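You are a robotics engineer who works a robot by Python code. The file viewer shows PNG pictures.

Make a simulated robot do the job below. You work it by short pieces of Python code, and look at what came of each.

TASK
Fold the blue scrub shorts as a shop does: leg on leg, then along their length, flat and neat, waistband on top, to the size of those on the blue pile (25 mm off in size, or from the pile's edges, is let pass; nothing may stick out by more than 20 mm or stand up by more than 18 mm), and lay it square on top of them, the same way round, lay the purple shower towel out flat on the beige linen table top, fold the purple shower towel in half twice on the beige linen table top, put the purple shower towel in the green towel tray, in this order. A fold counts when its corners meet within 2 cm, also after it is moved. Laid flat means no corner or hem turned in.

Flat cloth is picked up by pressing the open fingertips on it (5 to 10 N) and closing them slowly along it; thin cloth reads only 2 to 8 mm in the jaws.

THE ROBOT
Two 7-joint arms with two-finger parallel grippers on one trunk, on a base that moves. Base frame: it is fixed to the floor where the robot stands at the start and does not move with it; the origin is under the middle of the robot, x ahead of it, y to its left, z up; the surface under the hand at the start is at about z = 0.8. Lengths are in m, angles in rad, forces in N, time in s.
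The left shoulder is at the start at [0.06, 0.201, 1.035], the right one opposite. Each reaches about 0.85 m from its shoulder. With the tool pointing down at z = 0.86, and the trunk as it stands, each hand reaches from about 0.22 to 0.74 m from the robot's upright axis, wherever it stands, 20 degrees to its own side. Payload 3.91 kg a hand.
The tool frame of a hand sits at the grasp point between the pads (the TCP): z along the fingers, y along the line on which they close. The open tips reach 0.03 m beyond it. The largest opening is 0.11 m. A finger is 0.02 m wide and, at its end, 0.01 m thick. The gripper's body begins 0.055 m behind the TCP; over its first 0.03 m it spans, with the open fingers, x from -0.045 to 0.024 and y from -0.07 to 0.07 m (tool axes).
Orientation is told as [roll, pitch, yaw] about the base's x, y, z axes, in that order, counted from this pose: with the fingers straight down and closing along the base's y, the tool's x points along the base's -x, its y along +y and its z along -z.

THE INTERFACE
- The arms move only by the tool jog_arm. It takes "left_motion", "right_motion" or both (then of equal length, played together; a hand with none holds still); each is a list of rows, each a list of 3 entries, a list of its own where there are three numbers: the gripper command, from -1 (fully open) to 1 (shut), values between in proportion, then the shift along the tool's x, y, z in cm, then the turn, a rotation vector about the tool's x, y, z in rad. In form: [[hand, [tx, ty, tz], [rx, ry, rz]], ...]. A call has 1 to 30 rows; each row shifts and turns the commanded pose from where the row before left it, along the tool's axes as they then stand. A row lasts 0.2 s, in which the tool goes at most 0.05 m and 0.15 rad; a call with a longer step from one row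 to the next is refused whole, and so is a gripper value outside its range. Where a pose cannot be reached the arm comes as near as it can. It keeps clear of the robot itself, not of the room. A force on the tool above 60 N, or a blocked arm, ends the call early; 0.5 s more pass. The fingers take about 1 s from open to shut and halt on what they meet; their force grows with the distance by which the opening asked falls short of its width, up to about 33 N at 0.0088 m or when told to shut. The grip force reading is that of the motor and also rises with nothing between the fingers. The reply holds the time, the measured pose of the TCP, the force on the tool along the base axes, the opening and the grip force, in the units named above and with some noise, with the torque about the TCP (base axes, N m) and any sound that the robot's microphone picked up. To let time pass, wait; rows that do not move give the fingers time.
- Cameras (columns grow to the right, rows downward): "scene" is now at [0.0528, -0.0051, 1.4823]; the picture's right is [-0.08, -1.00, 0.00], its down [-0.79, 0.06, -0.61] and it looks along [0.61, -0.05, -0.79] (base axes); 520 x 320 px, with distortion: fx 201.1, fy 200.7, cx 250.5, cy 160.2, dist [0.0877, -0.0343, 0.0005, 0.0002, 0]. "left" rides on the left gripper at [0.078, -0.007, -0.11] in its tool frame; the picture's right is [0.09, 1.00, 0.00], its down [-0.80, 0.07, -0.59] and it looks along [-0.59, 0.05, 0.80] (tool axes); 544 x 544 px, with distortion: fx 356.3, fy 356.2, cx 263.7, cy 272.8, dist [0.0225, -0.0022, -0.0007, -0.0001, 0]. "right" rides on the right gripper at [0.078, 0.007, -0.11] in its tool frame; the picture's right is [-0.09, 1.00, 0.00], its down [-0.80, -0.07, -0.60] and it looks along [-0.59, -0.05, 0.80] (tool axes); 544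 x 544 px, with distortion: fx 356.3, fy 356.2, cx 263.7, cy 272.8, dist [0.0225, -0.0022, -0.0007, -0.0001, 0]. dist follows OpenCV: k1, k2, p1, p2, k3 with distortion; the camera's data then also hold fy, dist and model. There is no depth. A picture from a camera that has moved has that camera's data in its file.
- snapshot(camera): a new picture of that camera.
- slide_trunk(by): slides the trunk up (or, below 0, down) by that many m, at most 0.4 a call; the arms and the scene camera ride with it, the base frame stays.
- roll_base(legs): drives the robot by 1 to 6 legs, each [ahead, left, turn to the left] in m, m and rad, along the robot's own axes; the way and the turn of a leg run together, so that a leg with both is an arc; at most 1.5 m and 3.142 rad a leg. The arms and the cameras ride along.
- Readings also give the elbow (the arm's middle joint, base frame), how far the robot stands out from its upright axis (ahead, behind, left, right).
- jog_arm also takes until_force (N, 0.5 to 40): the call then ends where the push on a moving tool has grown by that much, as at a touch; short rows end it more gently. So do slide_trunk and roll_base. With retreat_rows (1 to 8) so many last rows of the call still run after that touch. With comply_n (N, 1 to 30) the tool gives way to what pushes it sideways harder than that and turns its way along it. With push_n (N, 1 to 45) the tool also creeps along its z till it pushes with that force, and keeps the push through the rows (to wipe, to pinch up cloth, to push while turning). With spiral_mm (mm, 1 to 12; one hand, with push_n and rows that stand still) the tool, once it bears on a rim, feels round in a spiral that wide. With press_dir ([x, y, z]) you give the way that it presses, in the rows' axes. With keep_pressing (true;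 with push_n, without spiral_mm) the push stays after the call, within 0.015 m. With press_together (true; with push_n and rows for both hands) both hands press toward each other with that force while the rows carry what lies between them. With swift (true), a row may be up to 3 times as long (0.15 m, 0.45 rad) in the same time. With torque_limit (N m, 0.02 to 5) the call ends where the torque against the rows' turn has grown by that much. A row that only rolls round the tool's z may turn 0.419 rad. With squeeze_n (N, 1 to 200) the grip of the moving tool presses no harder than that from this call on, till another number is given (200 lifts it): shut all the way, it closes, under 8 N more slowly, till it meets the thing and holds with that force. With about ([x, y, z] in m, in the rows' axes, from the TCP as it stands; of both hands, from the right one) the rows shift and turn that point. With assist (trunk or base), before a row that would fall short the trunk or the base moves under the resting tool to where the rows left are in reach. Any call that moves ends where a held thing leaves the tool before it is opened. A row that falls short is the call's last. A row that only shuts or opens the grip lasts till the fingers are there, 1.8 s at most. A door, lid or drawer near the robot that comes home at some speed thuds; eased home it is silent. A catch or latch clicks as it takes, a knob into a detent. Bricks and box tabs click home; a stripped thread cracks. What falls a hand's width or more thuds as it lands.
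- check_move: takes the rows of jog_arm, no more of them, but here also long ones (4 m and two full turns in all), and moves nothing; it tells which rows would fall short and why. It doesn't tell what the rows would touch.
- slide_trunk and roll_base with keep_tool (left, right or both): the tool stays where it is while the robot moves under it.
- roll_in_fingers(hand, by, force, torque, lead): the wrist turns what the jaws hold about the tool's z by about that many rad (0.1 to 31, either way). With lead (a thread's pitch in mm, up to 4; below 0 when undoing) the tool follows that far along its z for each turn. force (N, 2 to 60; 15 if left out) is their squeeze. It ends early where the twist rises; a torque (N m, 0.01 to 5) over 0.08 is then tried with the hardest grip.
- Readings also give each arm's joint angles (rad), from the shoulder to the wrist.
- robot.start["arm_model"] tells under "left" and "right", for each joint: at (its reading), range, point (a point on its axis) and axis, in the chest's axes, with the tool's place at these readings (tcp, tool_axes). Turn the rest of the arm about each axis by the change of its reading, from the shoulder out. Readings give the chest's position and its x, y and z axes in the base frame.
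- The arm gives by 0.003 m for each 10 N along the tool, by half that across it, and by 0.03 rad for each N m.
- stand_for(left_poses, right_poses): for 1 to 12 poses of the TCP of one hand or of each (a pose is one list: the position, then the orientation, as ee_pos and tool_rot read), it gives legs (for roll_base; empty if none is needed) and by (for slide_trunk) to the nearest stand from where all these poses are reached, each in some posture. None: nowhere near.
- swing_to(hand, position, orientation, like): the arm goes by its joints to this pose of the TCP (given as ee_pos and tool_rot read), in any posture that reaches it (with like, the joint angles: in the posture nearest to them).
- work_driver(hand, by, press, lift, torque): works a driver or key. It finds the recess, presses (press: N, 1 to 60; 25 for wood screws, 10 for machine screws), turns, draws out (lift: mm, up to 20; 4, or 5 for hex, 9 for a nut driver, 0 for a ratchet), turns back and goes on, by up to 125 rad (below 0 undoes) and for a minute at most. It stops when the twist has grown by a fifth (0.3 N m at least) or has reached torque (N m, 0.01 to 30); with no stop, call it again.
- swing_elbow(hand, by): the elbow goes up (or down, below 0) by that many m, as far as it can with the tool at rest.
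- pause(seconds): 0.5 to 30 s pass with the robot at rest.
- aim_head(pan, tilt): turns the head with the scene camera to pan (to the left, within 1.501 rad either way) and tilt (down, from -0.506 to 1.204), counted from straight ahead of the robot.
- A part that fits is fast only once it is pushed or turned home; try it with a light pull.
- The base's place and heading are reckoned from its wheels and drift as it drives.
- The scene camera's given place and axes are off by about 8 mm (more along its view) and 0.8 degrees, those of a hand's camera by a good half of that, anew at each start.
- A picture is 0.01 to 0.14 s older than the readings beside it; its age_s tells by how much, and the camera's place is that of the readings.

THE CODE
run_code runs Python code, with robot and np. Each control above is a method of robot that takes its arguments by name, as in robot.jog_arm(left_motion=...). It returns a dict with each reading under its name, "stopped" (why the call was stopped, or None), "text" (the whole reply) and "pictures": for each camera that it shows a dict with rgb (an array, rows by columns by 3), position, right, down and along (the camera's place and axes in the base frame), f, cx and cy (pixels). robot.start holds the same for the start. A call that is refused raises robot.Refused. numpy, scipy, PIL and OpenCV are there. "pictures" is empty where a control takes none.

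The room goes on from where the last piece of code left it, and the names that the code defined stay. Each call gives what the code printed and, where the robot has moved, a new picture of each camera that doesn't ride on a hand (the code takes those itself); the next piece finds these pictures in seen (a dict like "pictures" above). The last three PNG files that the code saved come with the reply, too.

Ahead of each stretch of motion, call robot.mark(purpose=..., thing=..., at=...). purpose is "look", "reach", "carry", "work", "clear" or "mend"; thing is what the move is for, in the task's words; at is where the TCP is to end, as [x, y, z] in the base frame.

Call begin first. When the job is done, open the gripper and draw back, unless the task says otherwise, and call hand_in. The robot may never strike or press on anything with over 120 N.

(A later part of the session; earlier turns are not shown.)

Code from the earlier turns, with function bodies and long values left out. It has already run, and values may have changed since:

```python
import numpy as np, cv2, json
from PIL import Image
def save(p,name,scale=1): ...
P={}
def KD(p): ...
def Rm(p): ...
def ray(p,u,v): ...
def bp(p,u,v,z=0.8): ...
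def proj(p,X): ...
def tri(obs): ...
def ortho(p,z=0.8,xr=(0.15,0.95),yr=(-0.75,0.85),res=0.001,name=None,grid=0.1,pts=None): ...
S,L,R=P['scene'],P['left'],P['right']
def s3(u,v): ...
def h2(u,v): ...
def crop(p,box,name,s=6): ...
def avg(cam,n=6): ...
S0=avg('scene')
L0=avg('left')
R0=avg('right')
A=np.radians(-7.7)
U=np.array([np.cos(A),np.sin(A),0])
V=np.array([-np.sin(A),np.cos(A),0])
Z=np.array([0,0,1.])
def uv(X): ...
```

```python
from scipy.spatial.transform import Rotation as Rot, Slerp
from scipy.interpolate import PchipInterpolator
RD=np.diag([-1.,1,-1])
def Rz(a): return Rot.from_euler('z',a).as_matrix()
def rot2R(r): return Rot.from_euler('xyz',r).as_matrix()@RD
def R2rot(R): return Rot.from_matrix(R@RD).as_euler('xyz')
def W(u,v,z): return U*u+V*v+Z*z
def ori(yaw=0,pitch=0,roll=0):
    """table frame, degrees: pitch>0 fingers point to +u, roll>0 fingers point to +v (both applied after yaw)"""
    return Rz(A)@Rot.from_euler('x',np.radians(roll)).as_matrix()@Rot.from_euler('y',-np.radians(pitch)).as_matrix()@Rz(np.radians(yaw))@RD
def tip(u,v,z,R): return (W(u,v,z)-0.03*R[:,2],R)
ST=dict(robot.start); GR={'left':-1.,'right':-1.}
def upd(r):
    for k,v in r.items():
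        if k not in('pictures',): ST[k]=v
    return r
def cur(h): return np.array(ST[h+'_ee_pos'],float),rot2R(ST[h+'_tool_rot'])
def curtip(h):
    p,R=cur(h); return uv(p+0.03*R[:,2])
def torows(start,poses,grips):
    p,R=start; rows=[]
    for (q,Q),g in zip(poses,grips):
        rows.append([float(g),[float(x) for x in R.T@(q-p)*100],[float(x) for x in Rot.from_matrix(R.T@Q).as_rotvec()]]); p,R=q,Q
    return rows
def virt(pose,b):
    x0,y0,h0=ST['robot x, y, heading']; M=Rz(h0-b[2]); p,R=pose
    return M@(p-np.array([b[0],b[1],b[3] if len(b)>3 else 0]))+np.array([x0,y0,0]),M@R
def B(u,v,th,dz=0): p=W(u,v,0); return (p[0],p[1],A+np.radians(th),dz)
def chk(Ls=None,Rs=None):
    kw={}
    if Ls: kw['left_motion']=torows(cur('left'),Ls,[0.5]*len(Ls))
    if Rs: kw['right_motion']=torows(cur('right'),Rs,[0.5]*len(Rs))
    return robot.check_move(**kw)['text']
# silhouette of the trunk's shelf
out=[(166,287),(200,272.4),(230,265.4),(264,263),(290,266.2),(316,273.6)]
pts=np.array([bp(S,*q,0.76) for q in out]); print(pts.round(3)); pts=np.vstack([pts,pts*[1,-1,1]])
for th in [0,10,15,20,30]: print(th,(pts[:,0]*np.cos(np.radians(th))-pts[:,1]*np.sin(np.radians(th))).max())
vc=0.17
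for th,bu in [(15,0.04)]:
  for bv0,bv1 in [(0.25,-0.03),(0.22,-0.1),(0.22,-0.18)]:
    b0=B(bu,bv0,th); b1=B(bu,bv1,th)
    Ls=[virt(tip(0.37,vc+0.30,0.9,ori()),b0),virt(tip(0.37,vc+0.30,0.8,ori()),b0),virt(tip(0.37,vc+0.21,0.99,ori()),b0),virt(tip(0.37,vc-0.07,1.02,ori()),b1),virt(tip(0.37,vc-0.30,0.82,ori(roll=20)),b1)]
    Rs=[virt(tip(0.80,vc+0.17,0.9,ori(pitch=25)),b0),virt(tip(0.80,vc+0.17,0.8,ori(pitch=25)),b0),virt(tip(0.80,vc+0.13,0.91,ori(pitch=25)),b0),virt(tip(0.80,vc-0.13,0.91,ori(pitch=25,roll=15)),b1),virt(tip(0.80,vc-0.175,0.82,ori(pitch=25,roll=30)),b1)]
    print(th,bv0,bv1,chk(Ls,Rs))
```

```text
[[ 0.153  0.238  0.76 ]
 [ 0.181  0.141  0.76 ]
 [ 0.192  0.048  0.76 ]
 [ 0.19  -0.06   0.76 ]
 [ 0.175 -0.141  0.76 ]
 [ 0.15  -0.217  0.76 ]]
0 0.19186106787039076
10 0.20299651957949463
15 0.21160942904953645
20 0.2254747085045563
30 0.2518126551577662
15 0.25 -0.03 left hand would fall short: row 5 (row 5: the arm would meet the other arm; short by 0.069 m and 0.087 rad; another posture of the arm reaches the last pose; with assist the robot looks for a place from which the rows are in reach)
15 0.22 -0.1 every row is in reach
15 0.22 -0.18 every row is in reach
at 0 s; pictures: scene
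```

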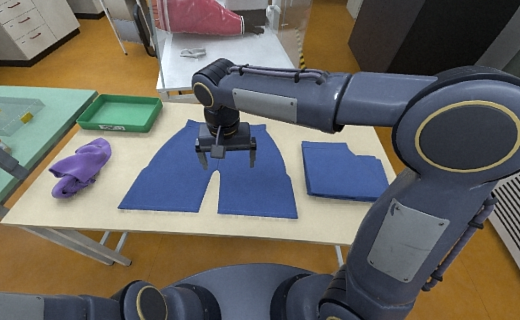

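```python
for th,bu in [(15,0.035)]:
  for bv0,bv1,pt in [(0.22,-0.08,20),(0.20,-0.08,25),(0.17,-0.08,25),(0.22,-0.06,25),(0.25,-0.08,15),(0.22,-0.12,22)]:
    b0=B(bu,bv0,th); b1=B(bu,bv1,th)
    Ls=[virt(tip(0.37,vc+0.30,0.9,ori()),b0),virt(tip(0.37,vc+0.30,0.8,ori()),b0),virt(tip(0.37,vc+0.21,0.99,ori()),b0),virt(tip(0.37,vc-0.07,1.02,ori()),b1),virt(tip(0.37,vc-0.30,0.82,ori(roll=25)),b1)]
    Rs=[virt(tip(0.80,vc+0.17,0.9,ori(pitch=pt)),b0),virt(tip(0.80,vc+0.17,0.8,ori(pitch=pt)),b0),virt(tip(0.80,vc+0.13,0.91,ori(pitch=pt)),b0),virt(tip(0.80,vc-0.13,0.91,ori(pitch=pt,roll=15)),b1),virt(tip(0.80,vc-0.175,0.82,ori(pitch=pt,roll=30)),b1)]
    print(th,bv0,bv1,pt,chk(Ls,Rs))
```

```text
15 0.22 -0.08 20 left hand would fall short: row 5 (row 5: the arm would meet the other arm; short by 0.062 m and 0.087 rad; another posture of the arm reaches the last pose; with assist the robot looks for a place from which the rows are in reach)
15 0.2 -0.08 25 left hand would fall short: row 5 (row 5: the arm would meet the other arm; short by 0.052 m and 0.087 rad; another posture of the arm reaches the last pose; with assist the robot looks for a place from which the rows are in reach)
15 0.17 -0.08 25 left hand would fall short: row 5 (row 5: the arm would meet the other arm; short by 0.051 m and 0.07 rad; another posture of the arm reaches the last pose; with assist the robot looks for a place from which the rows are in reach)
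right hand would fall short: row 1, 2 (row 1: joint 4 at its end (1 is at the shoulder); short by 0.011 m and 0.017 rad; another posture of the arm reaches the last pose; with assist the robot looks for a place from which the rows are in reach)
15 0.22 -0.06 25 left hand would fall short: row 5 (row 5: the arm would meet the other arm; short by 0.069 m and 0.105 rad; another posture of the arm reaches the last pose; with assist the robot looks for a place from which the rows are in reach)
15 0.25 -0.08 15 left hand would fall short: row 5 (row 5: the arm would meet the other arm; short by 0.082 m and 0.122 rad; another posture of the arm reaches the last pose; with assist the robot looks for a place from which the rows are in reach)
right hand would fall short: row 1 (row 1: joint 4 at its end (1 is at the shoulder); short by 0.008 m and 0.0 rad; another posture of the arm reaches the last pose; with assist the robot looks for a place from which the rows are in reach)
15 0.22 -0.12 22 left hand would fall short: row 5 (row 5: the arm would meet the other arm; short by 0.028 m and 0.035 rad; another posture of the arm reaches the last pose; with assist the robot looks for a place from which the rows are in reach)
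at 0 s; pictures: scene
```

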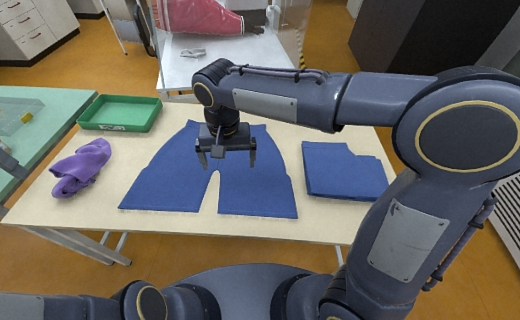

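```python
def leg_to(b):
    x0,y0,h0=ST['robot x, y, heading']; d=Rz(-h0)@np.array([b[0]-x0,b[1]-y0,0]); t=b[2]-h0
    if abs(t)<1e-4: return [float(d[0]),float(d[1]),0.]
    M=np.array([[np.sin(t)/t,-(1-np.cos(t))/t],[(1-np.cos(t))/t,np.sin(t)/t]])
    a=np.linalg.solve(M,d[:2]); return [float(a[0]),float(a[1]),float(t)]
def status():
    x,y,h=ST['robot x, y, heading']
    print('t',ST['clock'],'stopped',ST['stopped'],'base uv',uv([x,y,0])[:2],'th',round(np.degrees(h-A),1))
    for h in ['left','right']:
        print(h,'tip',curtip(h),'rot',ST[h+'_tool_rot'],'F',ST[h+'_force'],'gap',ST[h+'_finger_gap'],'g',ST[h+'_grasp_force'],'q',ST[h+'_joint angles'])
def orthoT(p,z=0.8,ur=(0.2,1.0),vr=(-0.65,0.95),res=0.001,name=None,grid=0.1,pts=None):
    q=dict(p); M=Rz(-A)
    for k in ['position','right','down','along']: q[k]=M@np.array(p[k])
    return ortho(q,z,ur,vr,res,name,grid,pts)
b0=B(0.035,0.21,15)
robot.mark(purpose='reach',thing='blue scrub shorts',at=list(W(0.80,0.34,0.83)))
r=upd(robot.roll_base(legs=[leg_to(b0)])); print(r['text']); status()
S1=avg('scene');R1=avg('right');L1=avg('left')
orthoT(S1,name='os.png'); save(R1,'r.png',2); save(L1,'l.png',2)
```

```text
clock: 2.0
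left_ee_pos: [0.306, 0.7244, 1.1665]
left_tool_rot: [-0.002, 0.003, 0.14]
left_force: [0.7, 0.0, 0.2]
left_ft_torque: [0.0, 0.1, -0.01]
left_finger_gap: 0.11
left_grasp_force: 0.0
left_joint angles: [0.473, -0.033, -0.042, 1.363, -0.305, 1.632, -0.562]
left_elbow: [0.067, 0.522, 1.354]
right_ee_pos: [0.429, 0.2851, 1.0812]
right_tool_rot: [-0.002, 0.002, 0.14]
right_force: [-0.2, 0.2, 0.0]
right_ft_torque: [-0.02, -0.02, 0.0]
right_finger_gap: 0.11
right_grasp_force: 0.1
right_joint angles: [-0.656, 0.487, 0.148, 1.557, -0.318, 1.372, 0.901]
right_elbow: [0.273, 0.02, 1.349]
trunk travel left (down, up): [-0.479, 0.111]
robot x, y, heading: [0.0634, 0.2028, 0.139]
stands out: [0.43, 0.29, 0.55, 0.3]
chest position: [0.0614, 0.2072, 1.0349]
chest axes: [[0.9904, 0.138, -0.0014], [-0.138, 0.9904, -0.0013], [0.0012, 0.0015, 1.0]]
head pan, tilt: [-0.08, 0.913]
t 2.0 stopped None base uv [0.036 0.209] th 15.7
left tip [0.206 0.759 1.137] rot [-0.002, 0.003, 0.14] F [0.7, 0.0, 0.2] gap 0.11 g 0.0 q [0.473, -0.033, -0.042, 1.363, -0.305, 1.632, -0.562]
right tip [0.387 0.34  1.051] rot [-0.002, 0.002, 0.14] F [-0.2, 0.2, 0.0] gap 0.11 g 0.1 q [-0.656, 0.487, 0.148, 1.557, -0.318, 1.372, 0.901]
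at 2 s; pictures: scene, os.png, r.png, l.png
```

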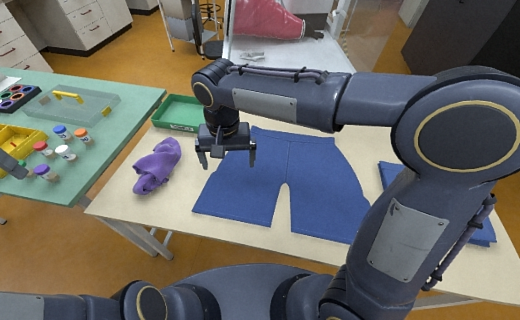

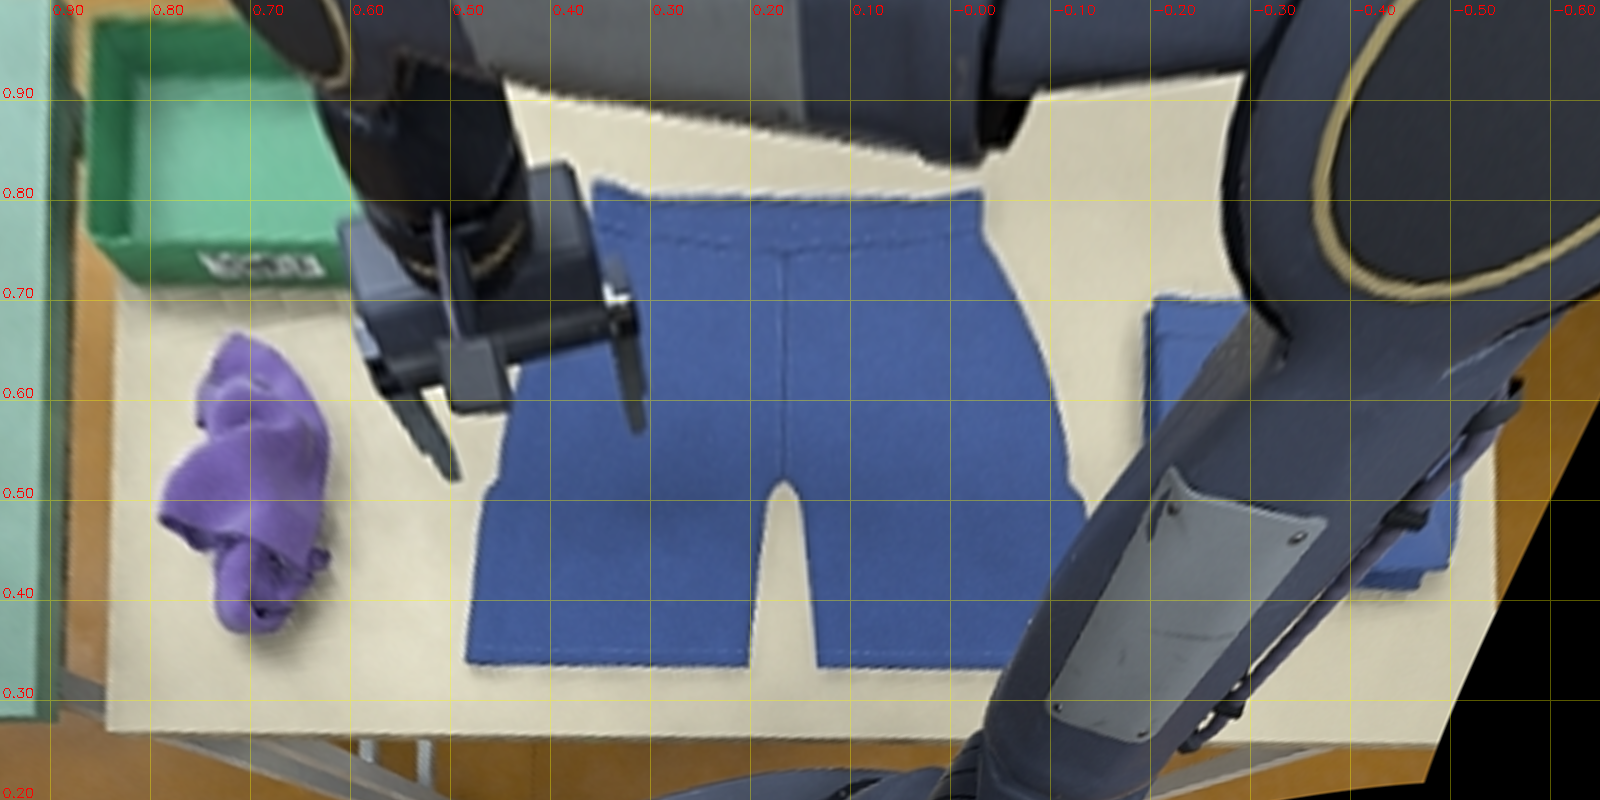

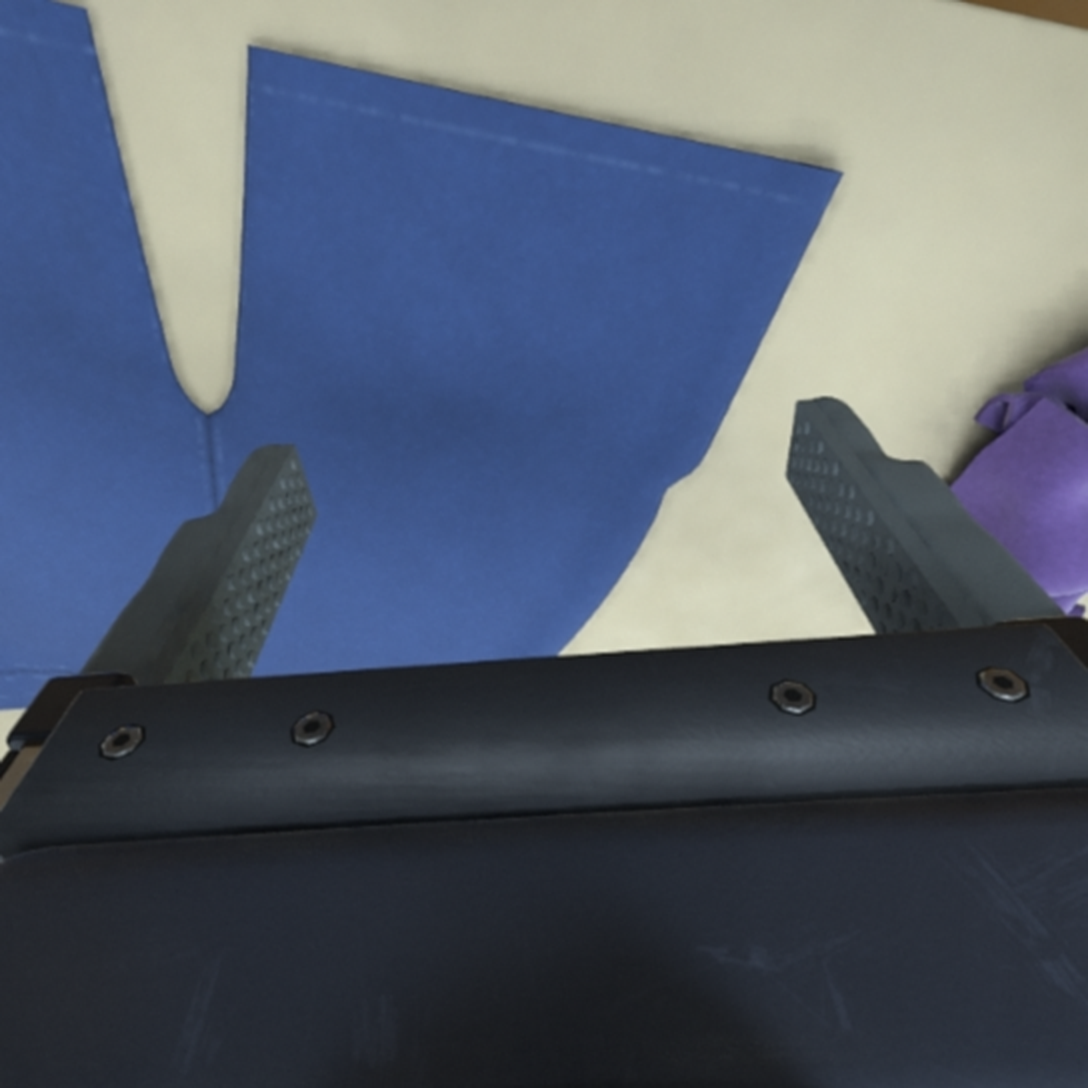

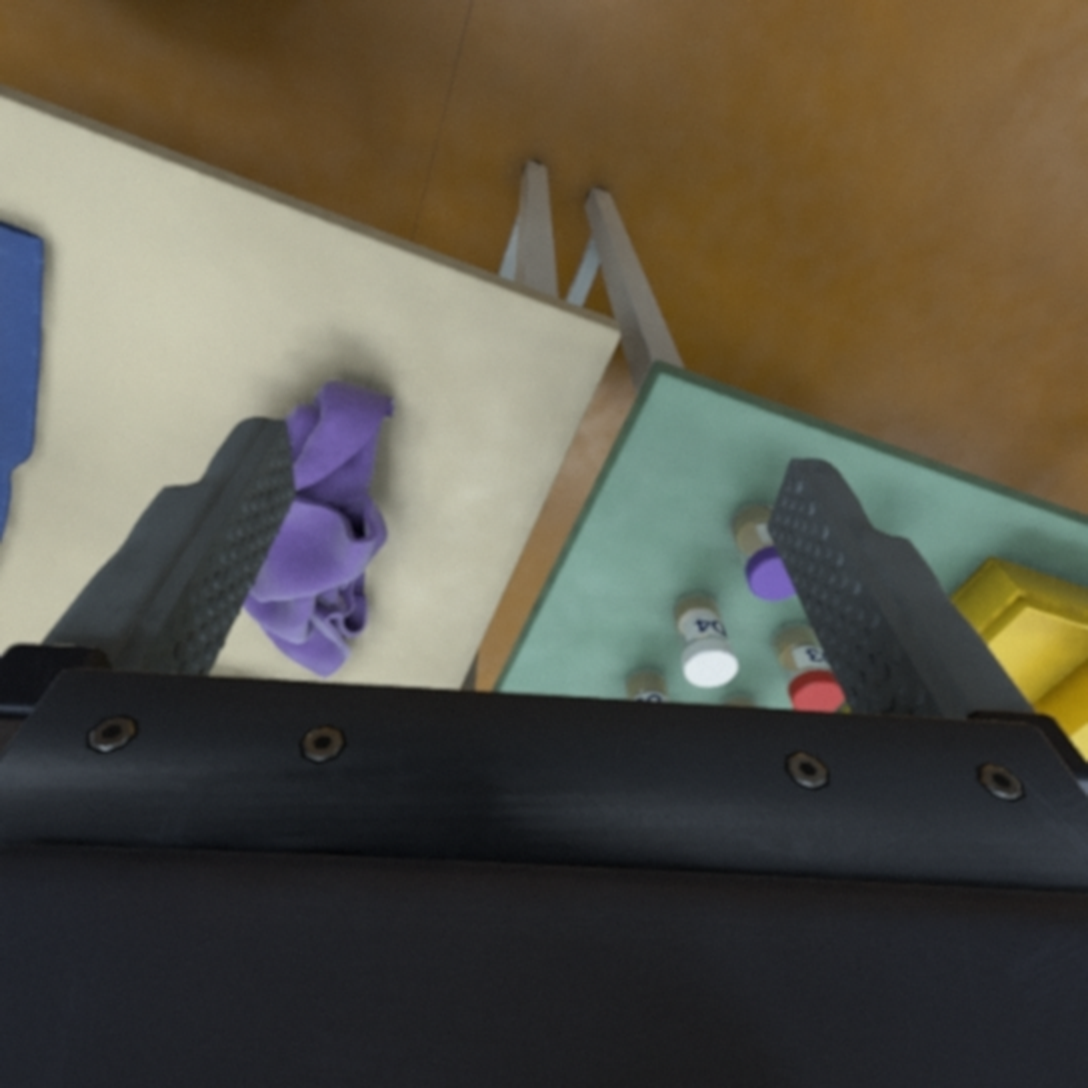

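```python
from scipy.interpolate import CubicSpline
def gcmd(w): return float(np.clip(1-2*w/0.11,-1,1))
def ease(n,a=0.25):
    t=(np.arange(n)+.5)/n; w=np.minimum(1,np.minimum(t,1-t)/a) if a>0 else np.ones(n); return np.cumsum(w)/w.sum()
def path(h,wps,n,ts=None,a=0.25,start=None):
    st=start or cur(h); al=[st]+list(wps)
    T=np.array([p+0.03*R[:,2] for p,R in al])
    if ts is None:
        d=np.linalg.norm(np.diff(T,axis=0),axis=1)+0.1*np.array([Rot.from_matrix(al[i][1].T@al[i+1][1]).magnitude() for i in range(len(wps))])+1e-6
        ts=np.cumsum(d)/d.sum()
    ts=np.r_[0,ts]; s=np.clip(ease(n,a),0,1)
    f=PchipInterpolator(ts,T); sl=Slerp(ts,Rot.from_matrix([R for p,R in al]))
    Rs=sl(np.clip(s,0,ts[-1])).as_matrix(); return [(f(x)-0.03*R[:,2],R) for x,R in zip(s,Rs)]
def mkrows(h,poses,g=None):
    if g is None: g=GR[h]
    gs=[g]*len(poses) if np.isscalar(g) else g
    return torows(cur(h),poses,gs)
def maxstep(rows): return max(np.linalg.norm(r[1]) for r in rows),max(np.linalg.norm(r[2]) for r in rows)
def run(Lp=None,Rp=None,gl=None,gr=None,check=True,dry=False,**kw):
    m={}
    if Lp: m['left_motion']=mkrows('left',Lp,gl)
    if Rp: m['right_motion']=mkrows('right',Rp,gr)
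    if check:
        t=robot.check_move(**m)['text']
        if dry or 'every row is in reach' not in t:
            print('CHECK:',t,[maxstep(v) for v in m.values()]); return None
    r=upd(robot.jog_arm(**m,**kw))
    if Lp: GR['left']=m['left_motion'][-1][0]
    if Rp: GR['right']=m['right_motion'][-1][0]
    if r['stopped']: print('STOPPED',r['stopped'])
    return r
def go(L=None,R=None,n=None,gl=None,gr=None,tl=None,tr=None,vmax=4.0,a=0.25,**kw):
    if n is None:
        for n in range(2,31):
            ok=True
            for h,w,t in (('left',L,tl),('right',R,tr)):
                if w:
                    s,q=maxstep(mkrows(h,path(h,w,n,t,a)))
                    ok&=(s<=vmax and q<=0.135)
            if ok: break
    return run(path('left',L,n,tl,a) if L else None,path('right',R,n,tr,a) if R else None,gl,gr,**kw)
def mark(p,t,pose): robot.mark(purpose=p,thing=t,at=[float(x) for x in (pose[0] if isinstance(pose,tuple) else pose)])
pl=tip(0.365,0.472,0.85,ori()); pr=tip(0.775,0.342,0.855,ori(pitch=22))
mark('reach','blue scrub shorts',pl)
r=go([pl],[tip(0.62,0.342,0.96,ori(pitch=12)),pr],gl=gcmd(0.05),gr=gcmd(0.05),vmax=4.5)
status()
S2=avg('scene',3);R2=avg('right',3);L2=avg('left',3)
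save(R2,'r.png',2); save(L2,'l.png',2)
a=orthoT(L2,0.803,(0.28,0.48),(0.38,0.58),0.00025,'a.png',0.02);b=orthoT(R2,0.803,(0.68,0.88),(0.24,0.44),0.00025,'b.png',0.02)
Image.fromarray(np.hstack([np.array(Image.open('a.png')),np.array(Image.open('b.png'))])).save('c.png')
save(R2,'r.png',2); save(L2,'l.png',2)
```

```text
t 6.0 stopped None base uv [0.036 0.209] th 15.7
left tip [0.363 0.471 0.851] rot [0.0, 0.005, -0.134] F [-0.1, 0.4, 0.1] gap 0.0504 g 0.0 q [-0.012, 0.508, 0.195, 2.066, -0.663, 0.764, 0.445]
right tip [0.774 0.34  0.856] rot [0.0, -0.38, -0.136] F [0.0, 0.3, 0.0] gap 0.0504 g 0.0 q [-0.272, 1.309, -0.087, 0.592, -0.508, 1.03, 0.688]
at 6 s; pictures: scene, c.png, r.png, l.png
```

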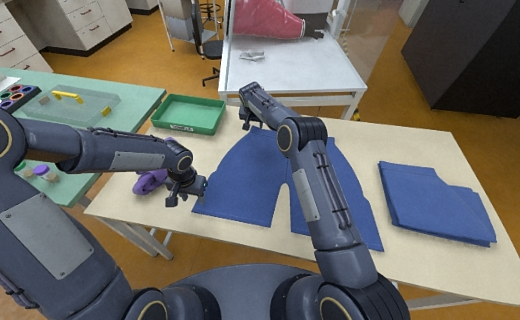

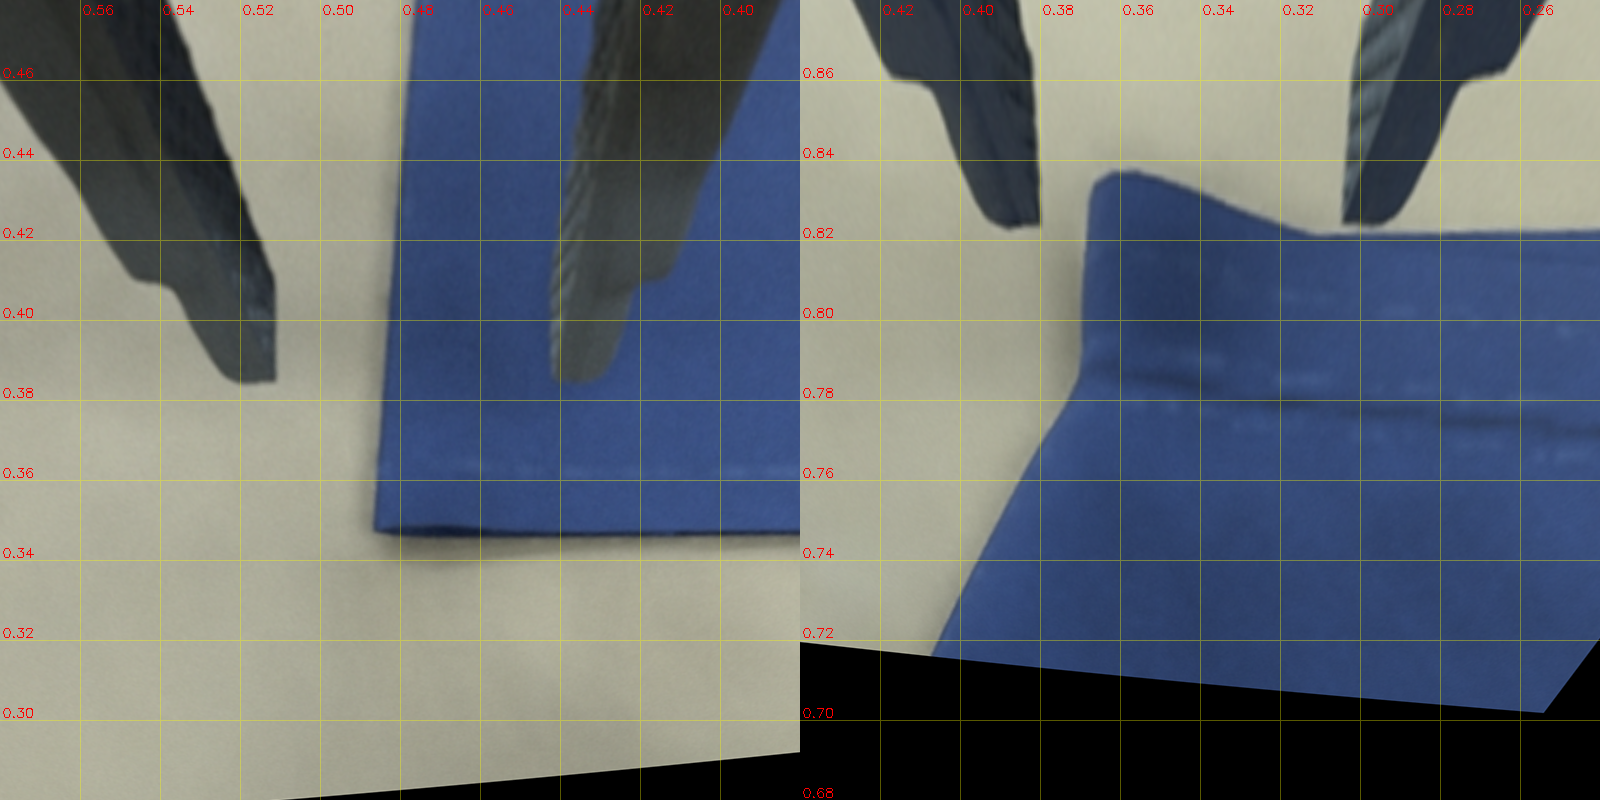

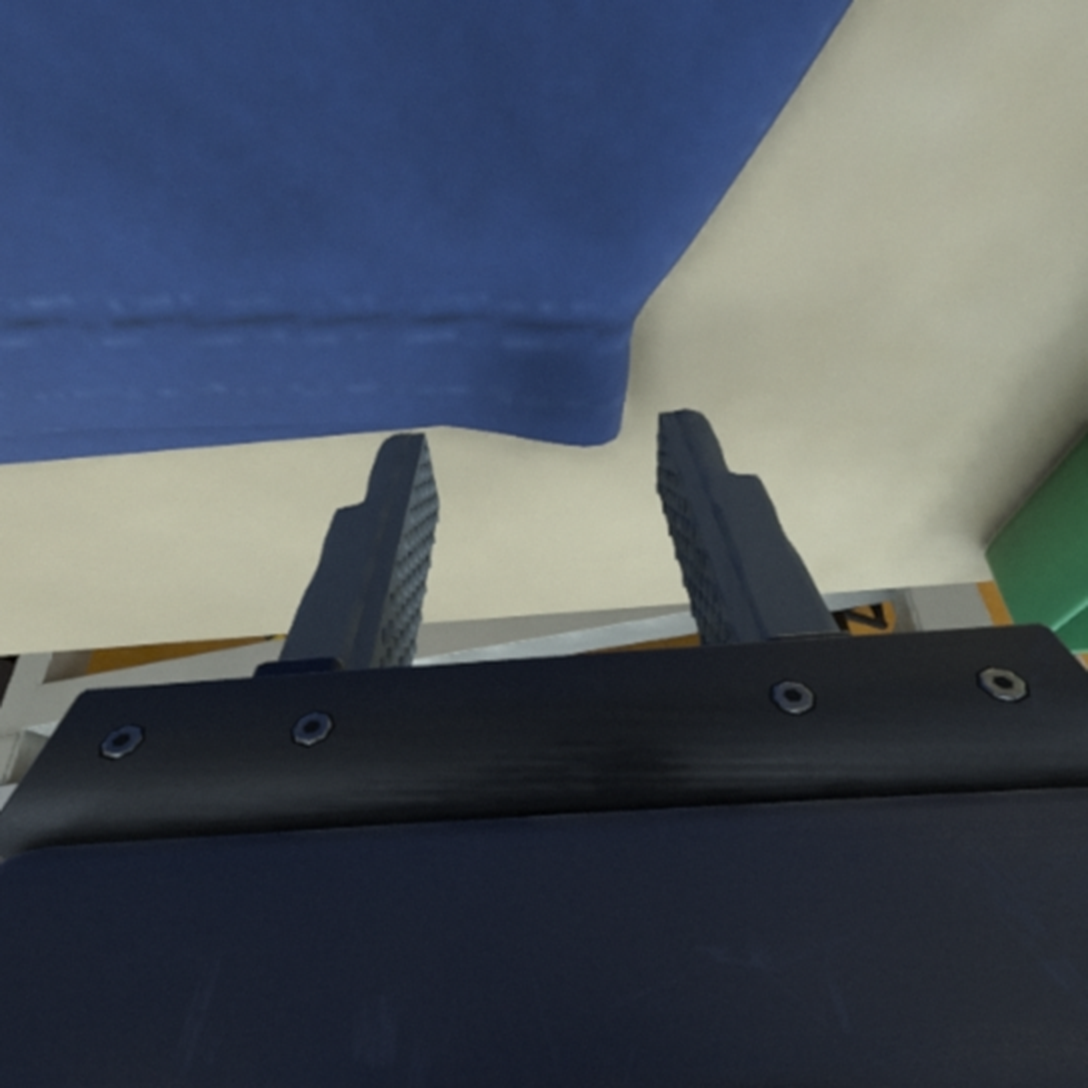

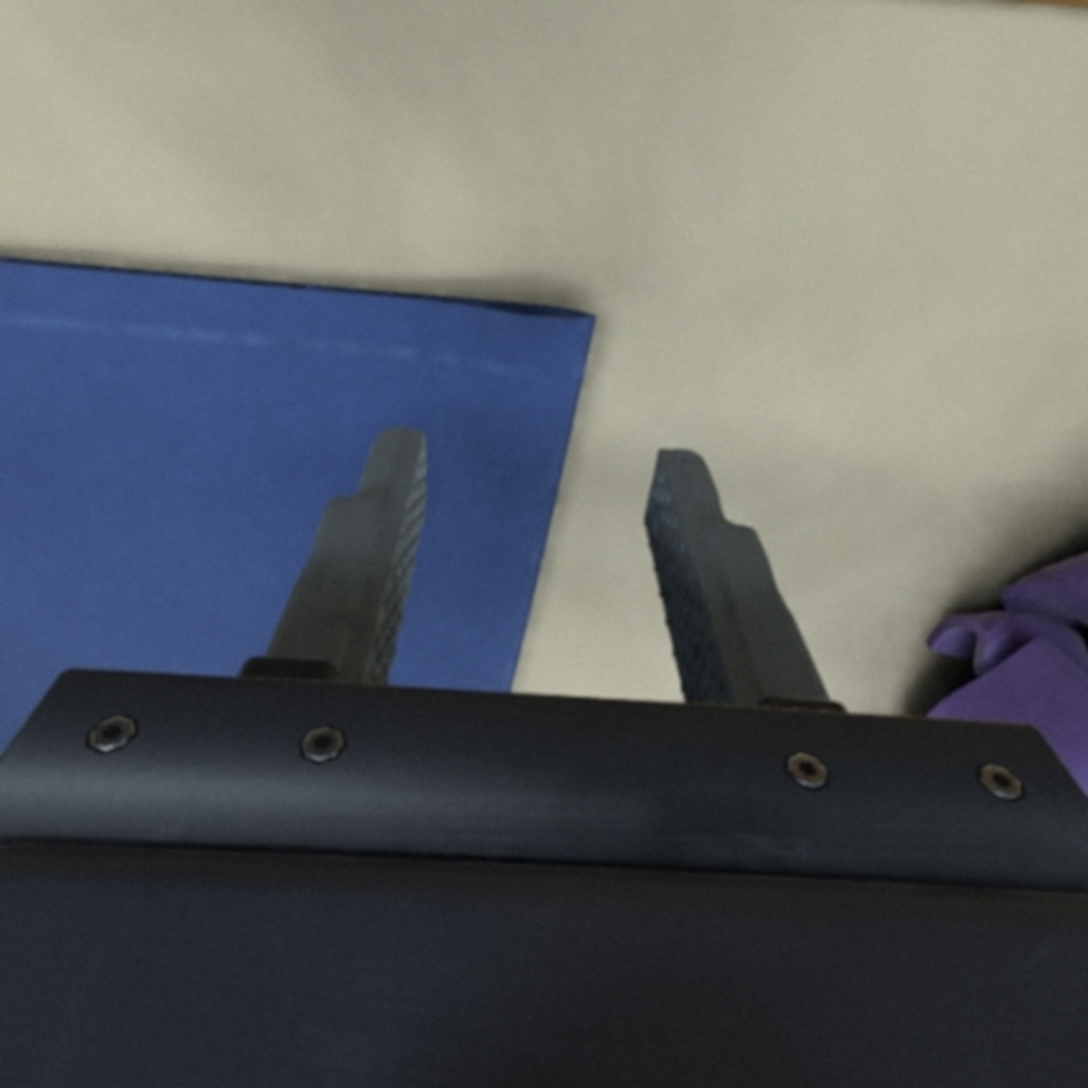

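```python
from scipy.optimize import least_squares
obs={'left':[(0.11,(288,420),(792,460),(296,490),(768,525)),(0.0504,(424,430),(660,449),(427,492),(645,520))],
     'right':[(0.11,(294,444),(797,401),(316,513),(786,472)),(0.0504,(426,433),(659,412),(440,497),(657,481))]}
CAL={}
for h,p0 in (('left',L2),('right',R2)):
    pos,Rt=cur(h)
    def res(x):
        q=dict(p0); q['position']=np.array(p0['position'])+Rt@x[:3]; e=[]
        for g,a,b,c,d in obs[h]:
            for px,t in ((a,[x[3],-g/2,.03]),(b,[x[3],g/2,.03]),(c,[-x[3],-g/2,.03]),(d,[-x[3],g/2,.03])):
                e+=list(proj(q,pos+Rt@np.array(t))[0]-h2(*px))
        return e
    s=least_squares(res,[0,0,0,0.01]); print(h,s.x.round(4),np.round(s.fun,1)); CAL[h]=s.x[:3]
orthoT(S2,0.825,(0.35,0.8),(-0.6,-0.1),0.0005,'a.png',0.05)
orthoT(S0,0.825,(0.35,0.8),(-0.6,-0.1),0.0005,'b.png',0.05)
crop(S2,(365,150,510,260),'c.png',9)
```

```text
left [ 0.0049 -0.0028  0.0008  0.0087] [-0.7 -0.4  0.  -0.2 -0.3 -0.6  0.5 -0.3  1.7  0.4 -0.7  0.1  0.1  3.4
 -0.6 -2.5]
right [ 0.0023 -0.0042 -0.0019  0.0088] [ 0.1 -0.9  0.5  0.5 -0.3 -2.4  0.6  0.5  0.6 -0.5 -0.8  0.8  0.   1.
 -0.6  1. ]
at 6 s; pictures: a.png, b.png, c.png
```

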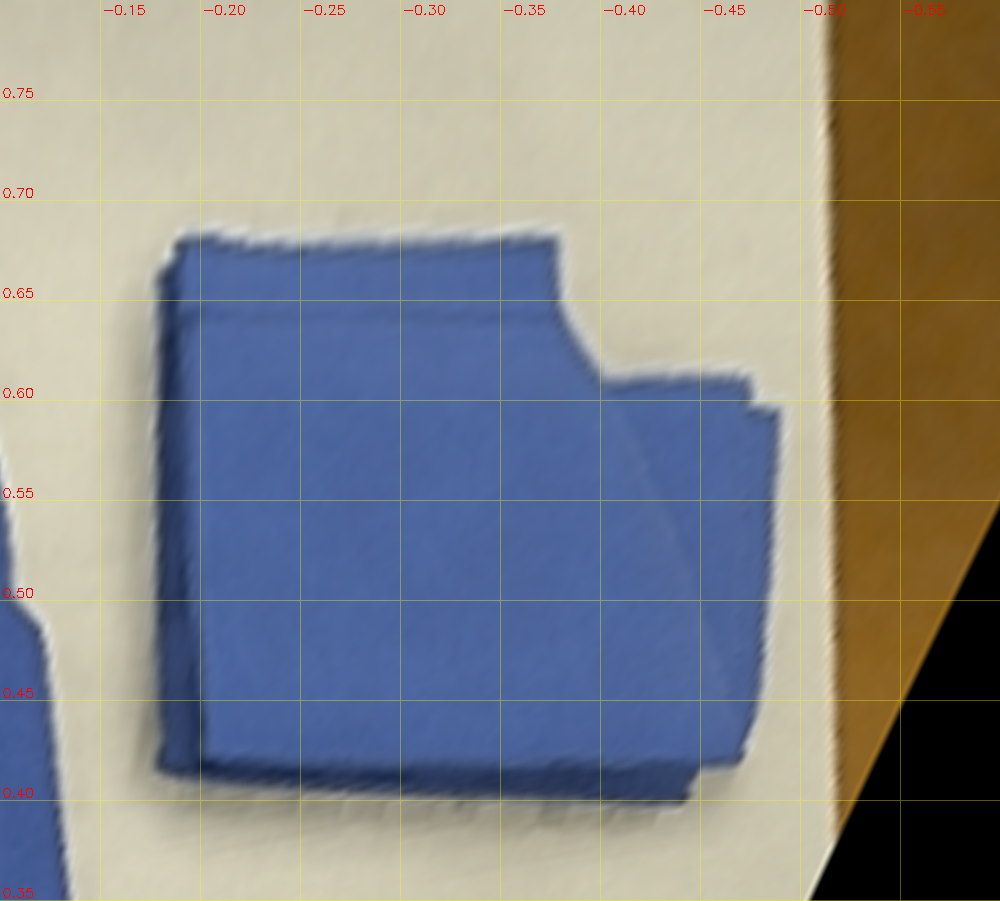

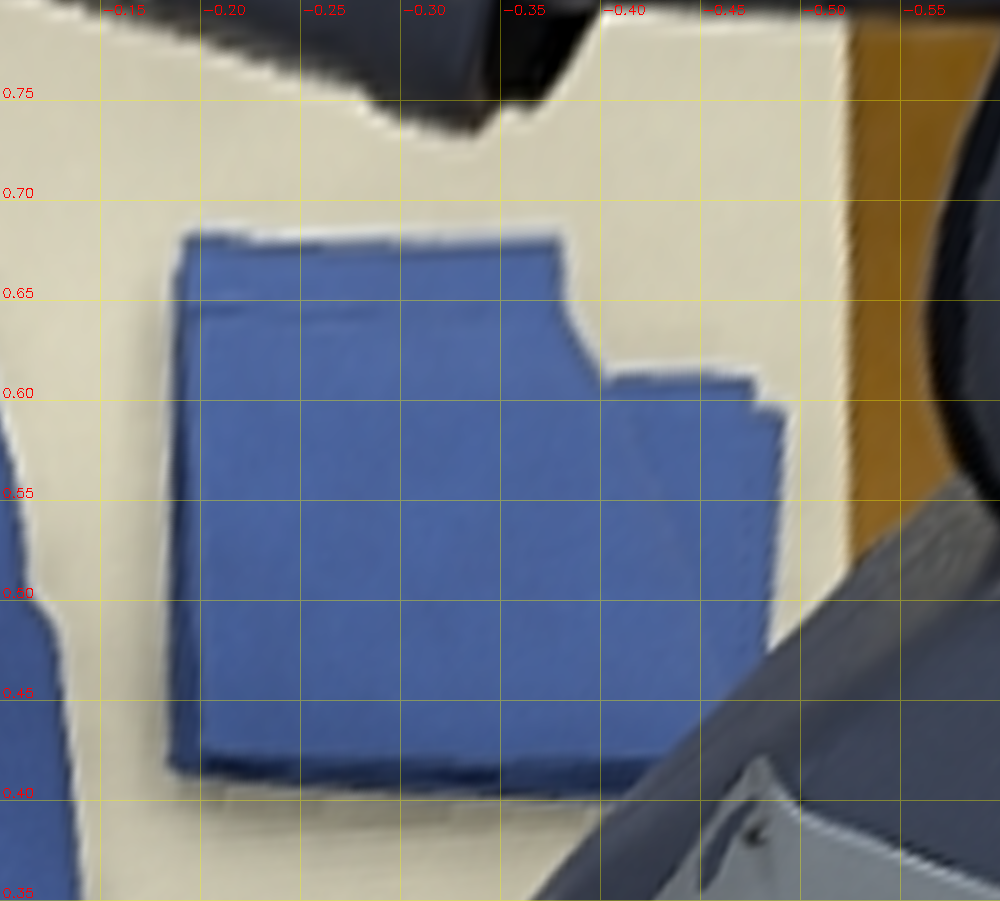

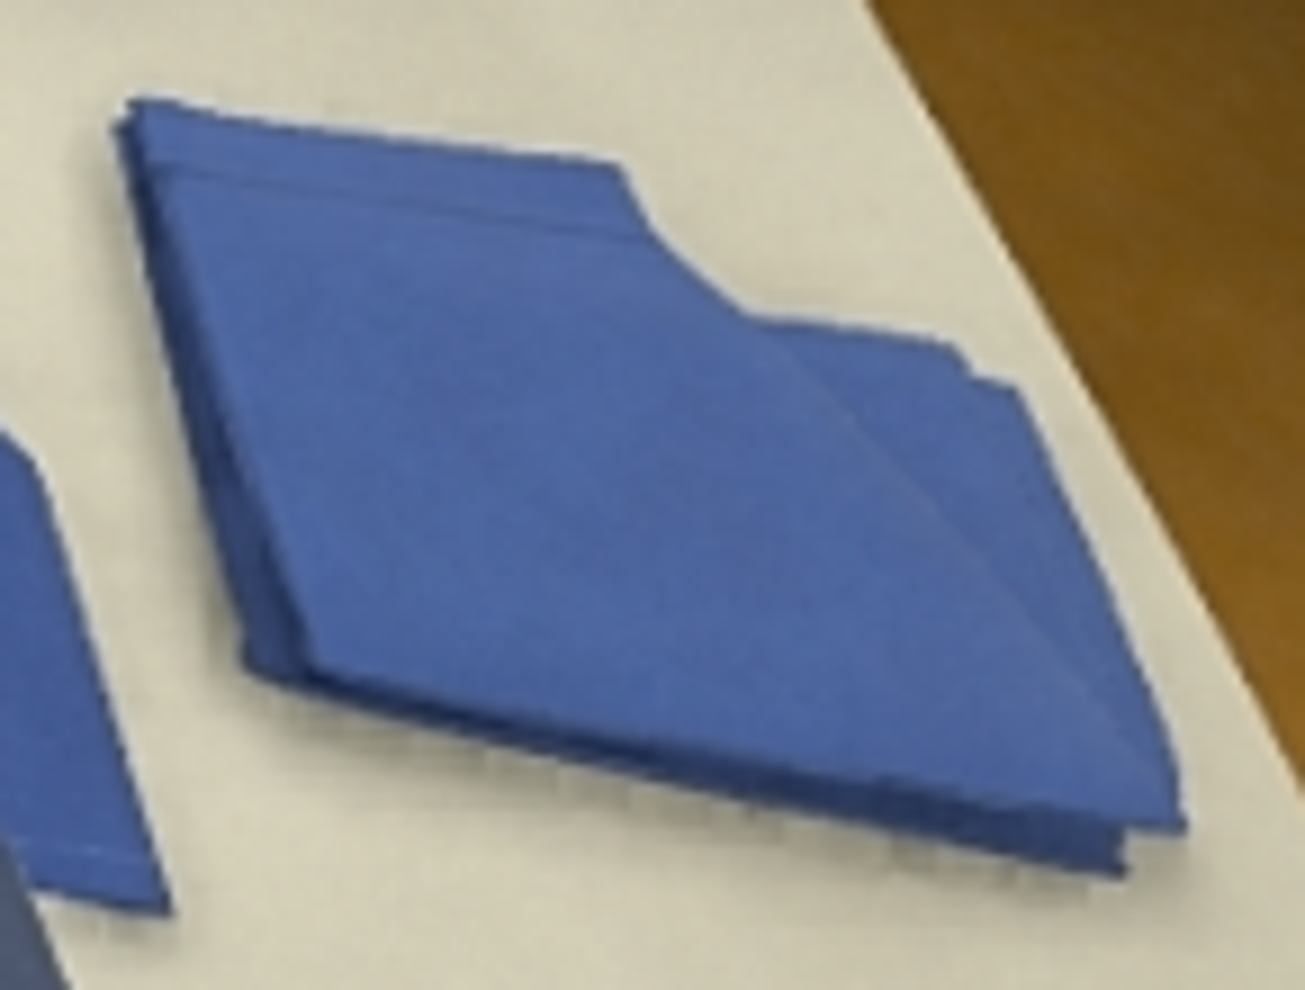

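```python
def snap(cam,n=3):
    p=avg(cam,n)
    if cam in CAL: p['position']=np.array(p['position'])+cur(cam)[1]@CAL[cam]
    return p
def pair(a,b,name='h.png',s=1.5,box=None):
    ims=[Image.fromarray(x['rgb']) for x in (a,b)]
    if box: ims=[i.crop(box) for i in ims]
    ims=[i.rotate(180).resize((int(i.width*s),int(i.height*s)),Image.BICUBIC) for i in ims]
    Image.fromarray(np.hstack([np.array(i) for i in ims])).save(name)
def hands(name='h.png',s=2.0,box=(70,0,470,380)):
    global LL,RR
    LL=snap('left');RR=snap('right');pair(LL,RR,name,s,box)
def still(h,n,g=None): return [[GR[h] if g is None else g,[0,0,0],[0,0,0]] for i in range(n)]
pl=tip(0.360,0.4675,0.814,ori(roll=-3)); pr=tip(0.803,0.3475,0.818,ori(pitch=22,roll=-3))
mark('reach','blue scrub shorts',pl)
r=go([pl],[pr],gl=gcmd(0.042),gr=gcmd(0.045),n=5)
status()
r=upd(robot.jog_arm(left_motion=still('left',6),right_motion=still('right',6),push_n=7)); print(r['text']); status()
hands()
```

```text
CHECK: right hand would fall short: row 5 (row 5: joint 4 at its end (1 is at the shoulder); short by 0.005 m and 0.0 rad; no clear posture reaches the last pose from here; it does with the base 0.1 m ahead and 0.0 to the left; it does with the tool turned by [0.297, -0.401, 0.157] rad about the base axes; with assist the robot looks for a place from which the rows are in reach) [(np.float64(0.9827959184110762), np.float64(0.013841708049354457)), (np.float64(1.2783690336568287), np.float64(0.013825832406645333))]
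t 6.0 stopped None base uv [0.036 0.209] th 15.7
left tip [0.363 0.471 0.851] rot [0.0, 0.005, -0.134] F [-0.1, 0.4, 0.1] gap 0.0504 g 0.0 q [-0.012, 0.508, 0.195, 2.066, -0.663, 0.764, 0.445]
right tip [0.774 0.34  0.856] rot [0.0, -0.38, -0.136] F [0.0, 0.3, 0.0] gap 0.0504 g 0.0 q [-0.272, 1.309, -0.087, 0.592, -0.508, 1.03, 0.688]
clock: 7.7
left_ee_pos: [0.4234, 0.4175, 0.8678]
left_tool_rot: [0.0, 0.005, -0.134]
left_force: [-0.3, 0.0, 0.3]
left_mean force: [0.05, 0.0, 0.11]
left_ft_torque: [0.0, -0.05, 0.01]
left_finger_gap: 0.0504
left_grasp_force: 0.0
left_joint angles: [-0.017, 0.543, 0.175, 2.072, -0.691, 0.724, 0.466]
left_elbow: [0.251, 0.533, 1.308]
right_ee_pos: [0.8088, 0.234, 0.8676]
right_tool_rot: [0.0, -0.379, -0.136]
right_force: [-0.1, 0.3, 0.0]
right_mean force: [0.16, 0.11, -0.06]
right_ft_torque: [-0.03, 0.0, -0.01]
right_finger_gap: 0.0504
right_grasp_force: 0.0
right_joint angles: [-0.257, 1.361, -0.084, 0.529, -0.503, 1.033, 0.672]
right_elbow: [0.457, 0.113, 1.13]
left joints allow a turn about the tool's z of: [3.84, -4.189]
right joints allow a turn about the tool's z of: [2.443, -3.665]
trunk travel left (down, up): [-0.479, 0.111]
robot x, y, heading: [0.0634, 0.2028, 0.139]
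stands out: [0.77, 0.29, 0.37, 0.29]
chest position: [0.0628, 0.2065, 1.0349]
chest axes: [[0.9904, 0.1379, -0.0026], [-0.1379, 0.9904, -0.0004], [0.0025, 0.0008, 1.0]]
head pan, tilt: [-0.082, 0.913]
t 7.7 stopped None base uv [0.036 0.209] th 15.7
left tip [0.363 0.47  0.838] rot [0.0, 0.005, -0.134] F [-0.3, 0.0, 0.3] gap 0.0504 g 0.0 q [-0.017, 0.543, 0.175, 2.072, -0.691, 0.724, 0.466]
right tip [0.781 0.34  0.84 ] rot [0.0, -0.379, -0.136] F [-0.1, 0.3, 0.0] gap 0.0504 g 0.0 q [-0.257, 1.361, -0.084, 0.529, -0.503, 1.033, 0.672]
at 8 s; pictures: scene, h.png
```

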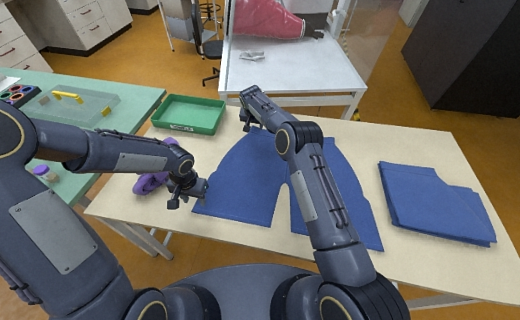

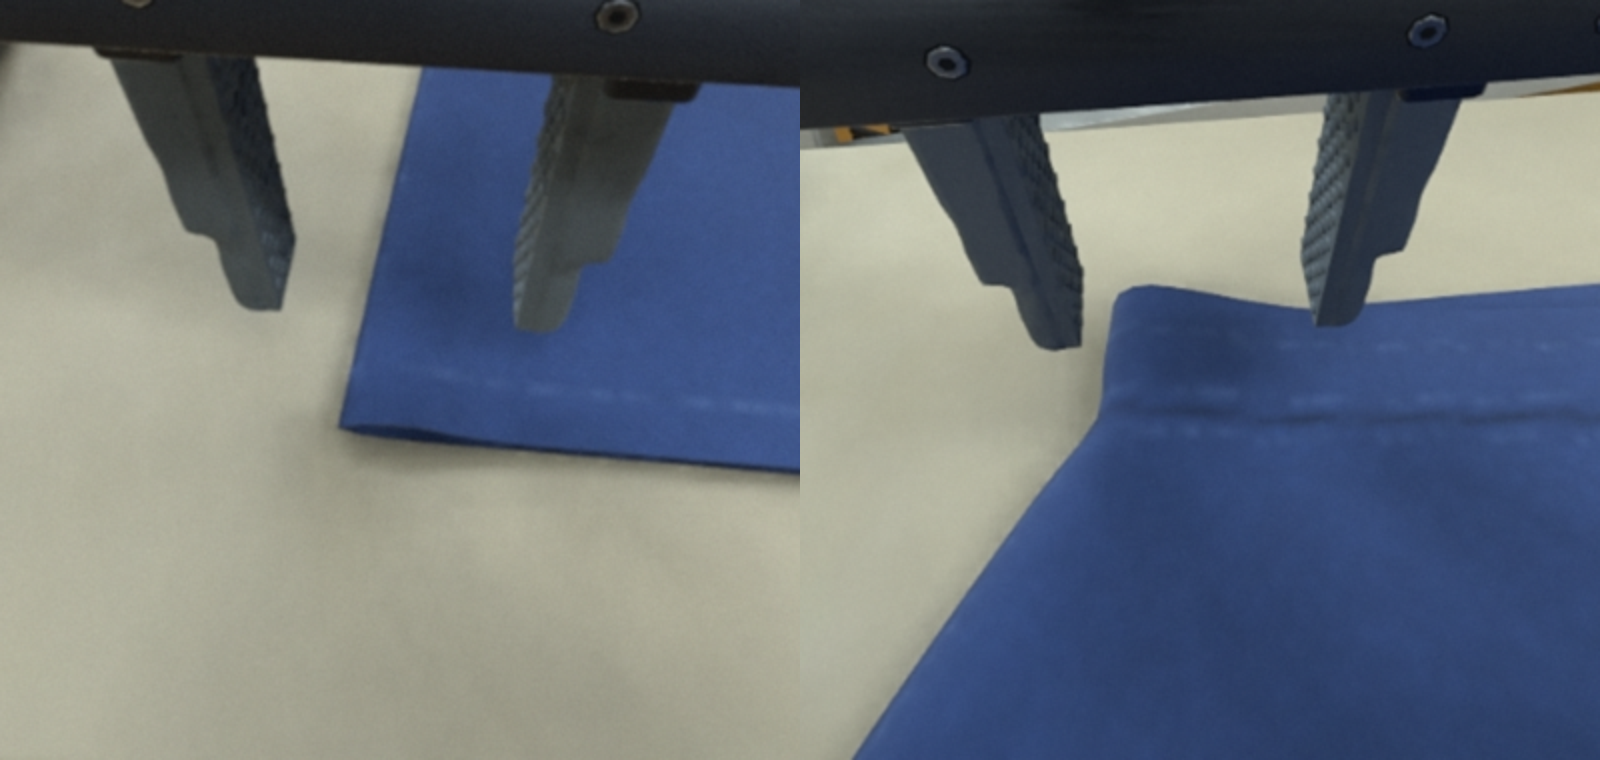

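```python
class Short(Exception): pass
_run=run
def run(*a,**k):
    r=_run(*a,**k)
    if r is None and not k.get('dry'): raise Short()
    return r
pl=tip(0.360,0.4675,0.811,ori(roll=-3)); pr=tip(0.803,0.3465,0.816,ori(pitch=29,roll=-2))
go([pl,tip(0.360,0.4675,0.795,ori(roll=-3))],[pr,tip(0.812,0.3465,0.80,ori(pitch=29,roll=-2))],dry=True)
r=go([pl],[pr],gl=gcmd(0.042),gr=gcmd(0.045),n=4)
status()
r=upd(robot.jog_arm(left_motion=still('left',8),right_motion=still('right',8),push_n=7)); status()
hands()
```

```text
CHECK: every row is in reach [(np.float64(2.340096709437235), np.float64(0.039267297594376985)), (np.float64(2.9396882125417907), np.float64(0.0922695852391557))]
t 9.0 stopped None base uv [0.036 0.209] th 15.7
left tip [0.36  0.468 0.811] rot [-0.049, -0.002, -0.133] F [0.2, 0.1, 0.0] gap 0.0424 g 0.0 q [0.023, 0.6, 0.157, 2.091, -0.707, 0.623, 0.454]
right tip [0.802 0.347 0.816] rot [-0.037, -0.51, -0.119] F [0.0, 0.0, -0.3] gap 0.0454 g 0.1 q [-0.278, 1.429, -0.162, 0.524, -0.571, 0.895, 0.757]
t 10.8 stopped None base uv [0.036 0.209] th 15.7
left tip [0.36  0.467 0.802] rot [-0.047, -0.002, -0.131] F [0.4, 1.4, 5.7] gap 0.0424 g 0.3 q [0.014, 0.628, 0.136, 2.089, -0.728, 0.597, 0.475]
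right tip [0.809 0.347 0.806] rot [-0.04, -0.511, -0.117] F [-3.0, 0.4, 7.3] gap 0.0455 g 0.1 q [-0.258, 1.487, -0.155, 0.429, -0.565, 0.922, 0.731]
at 11 s; pictures: scene, h.png
```

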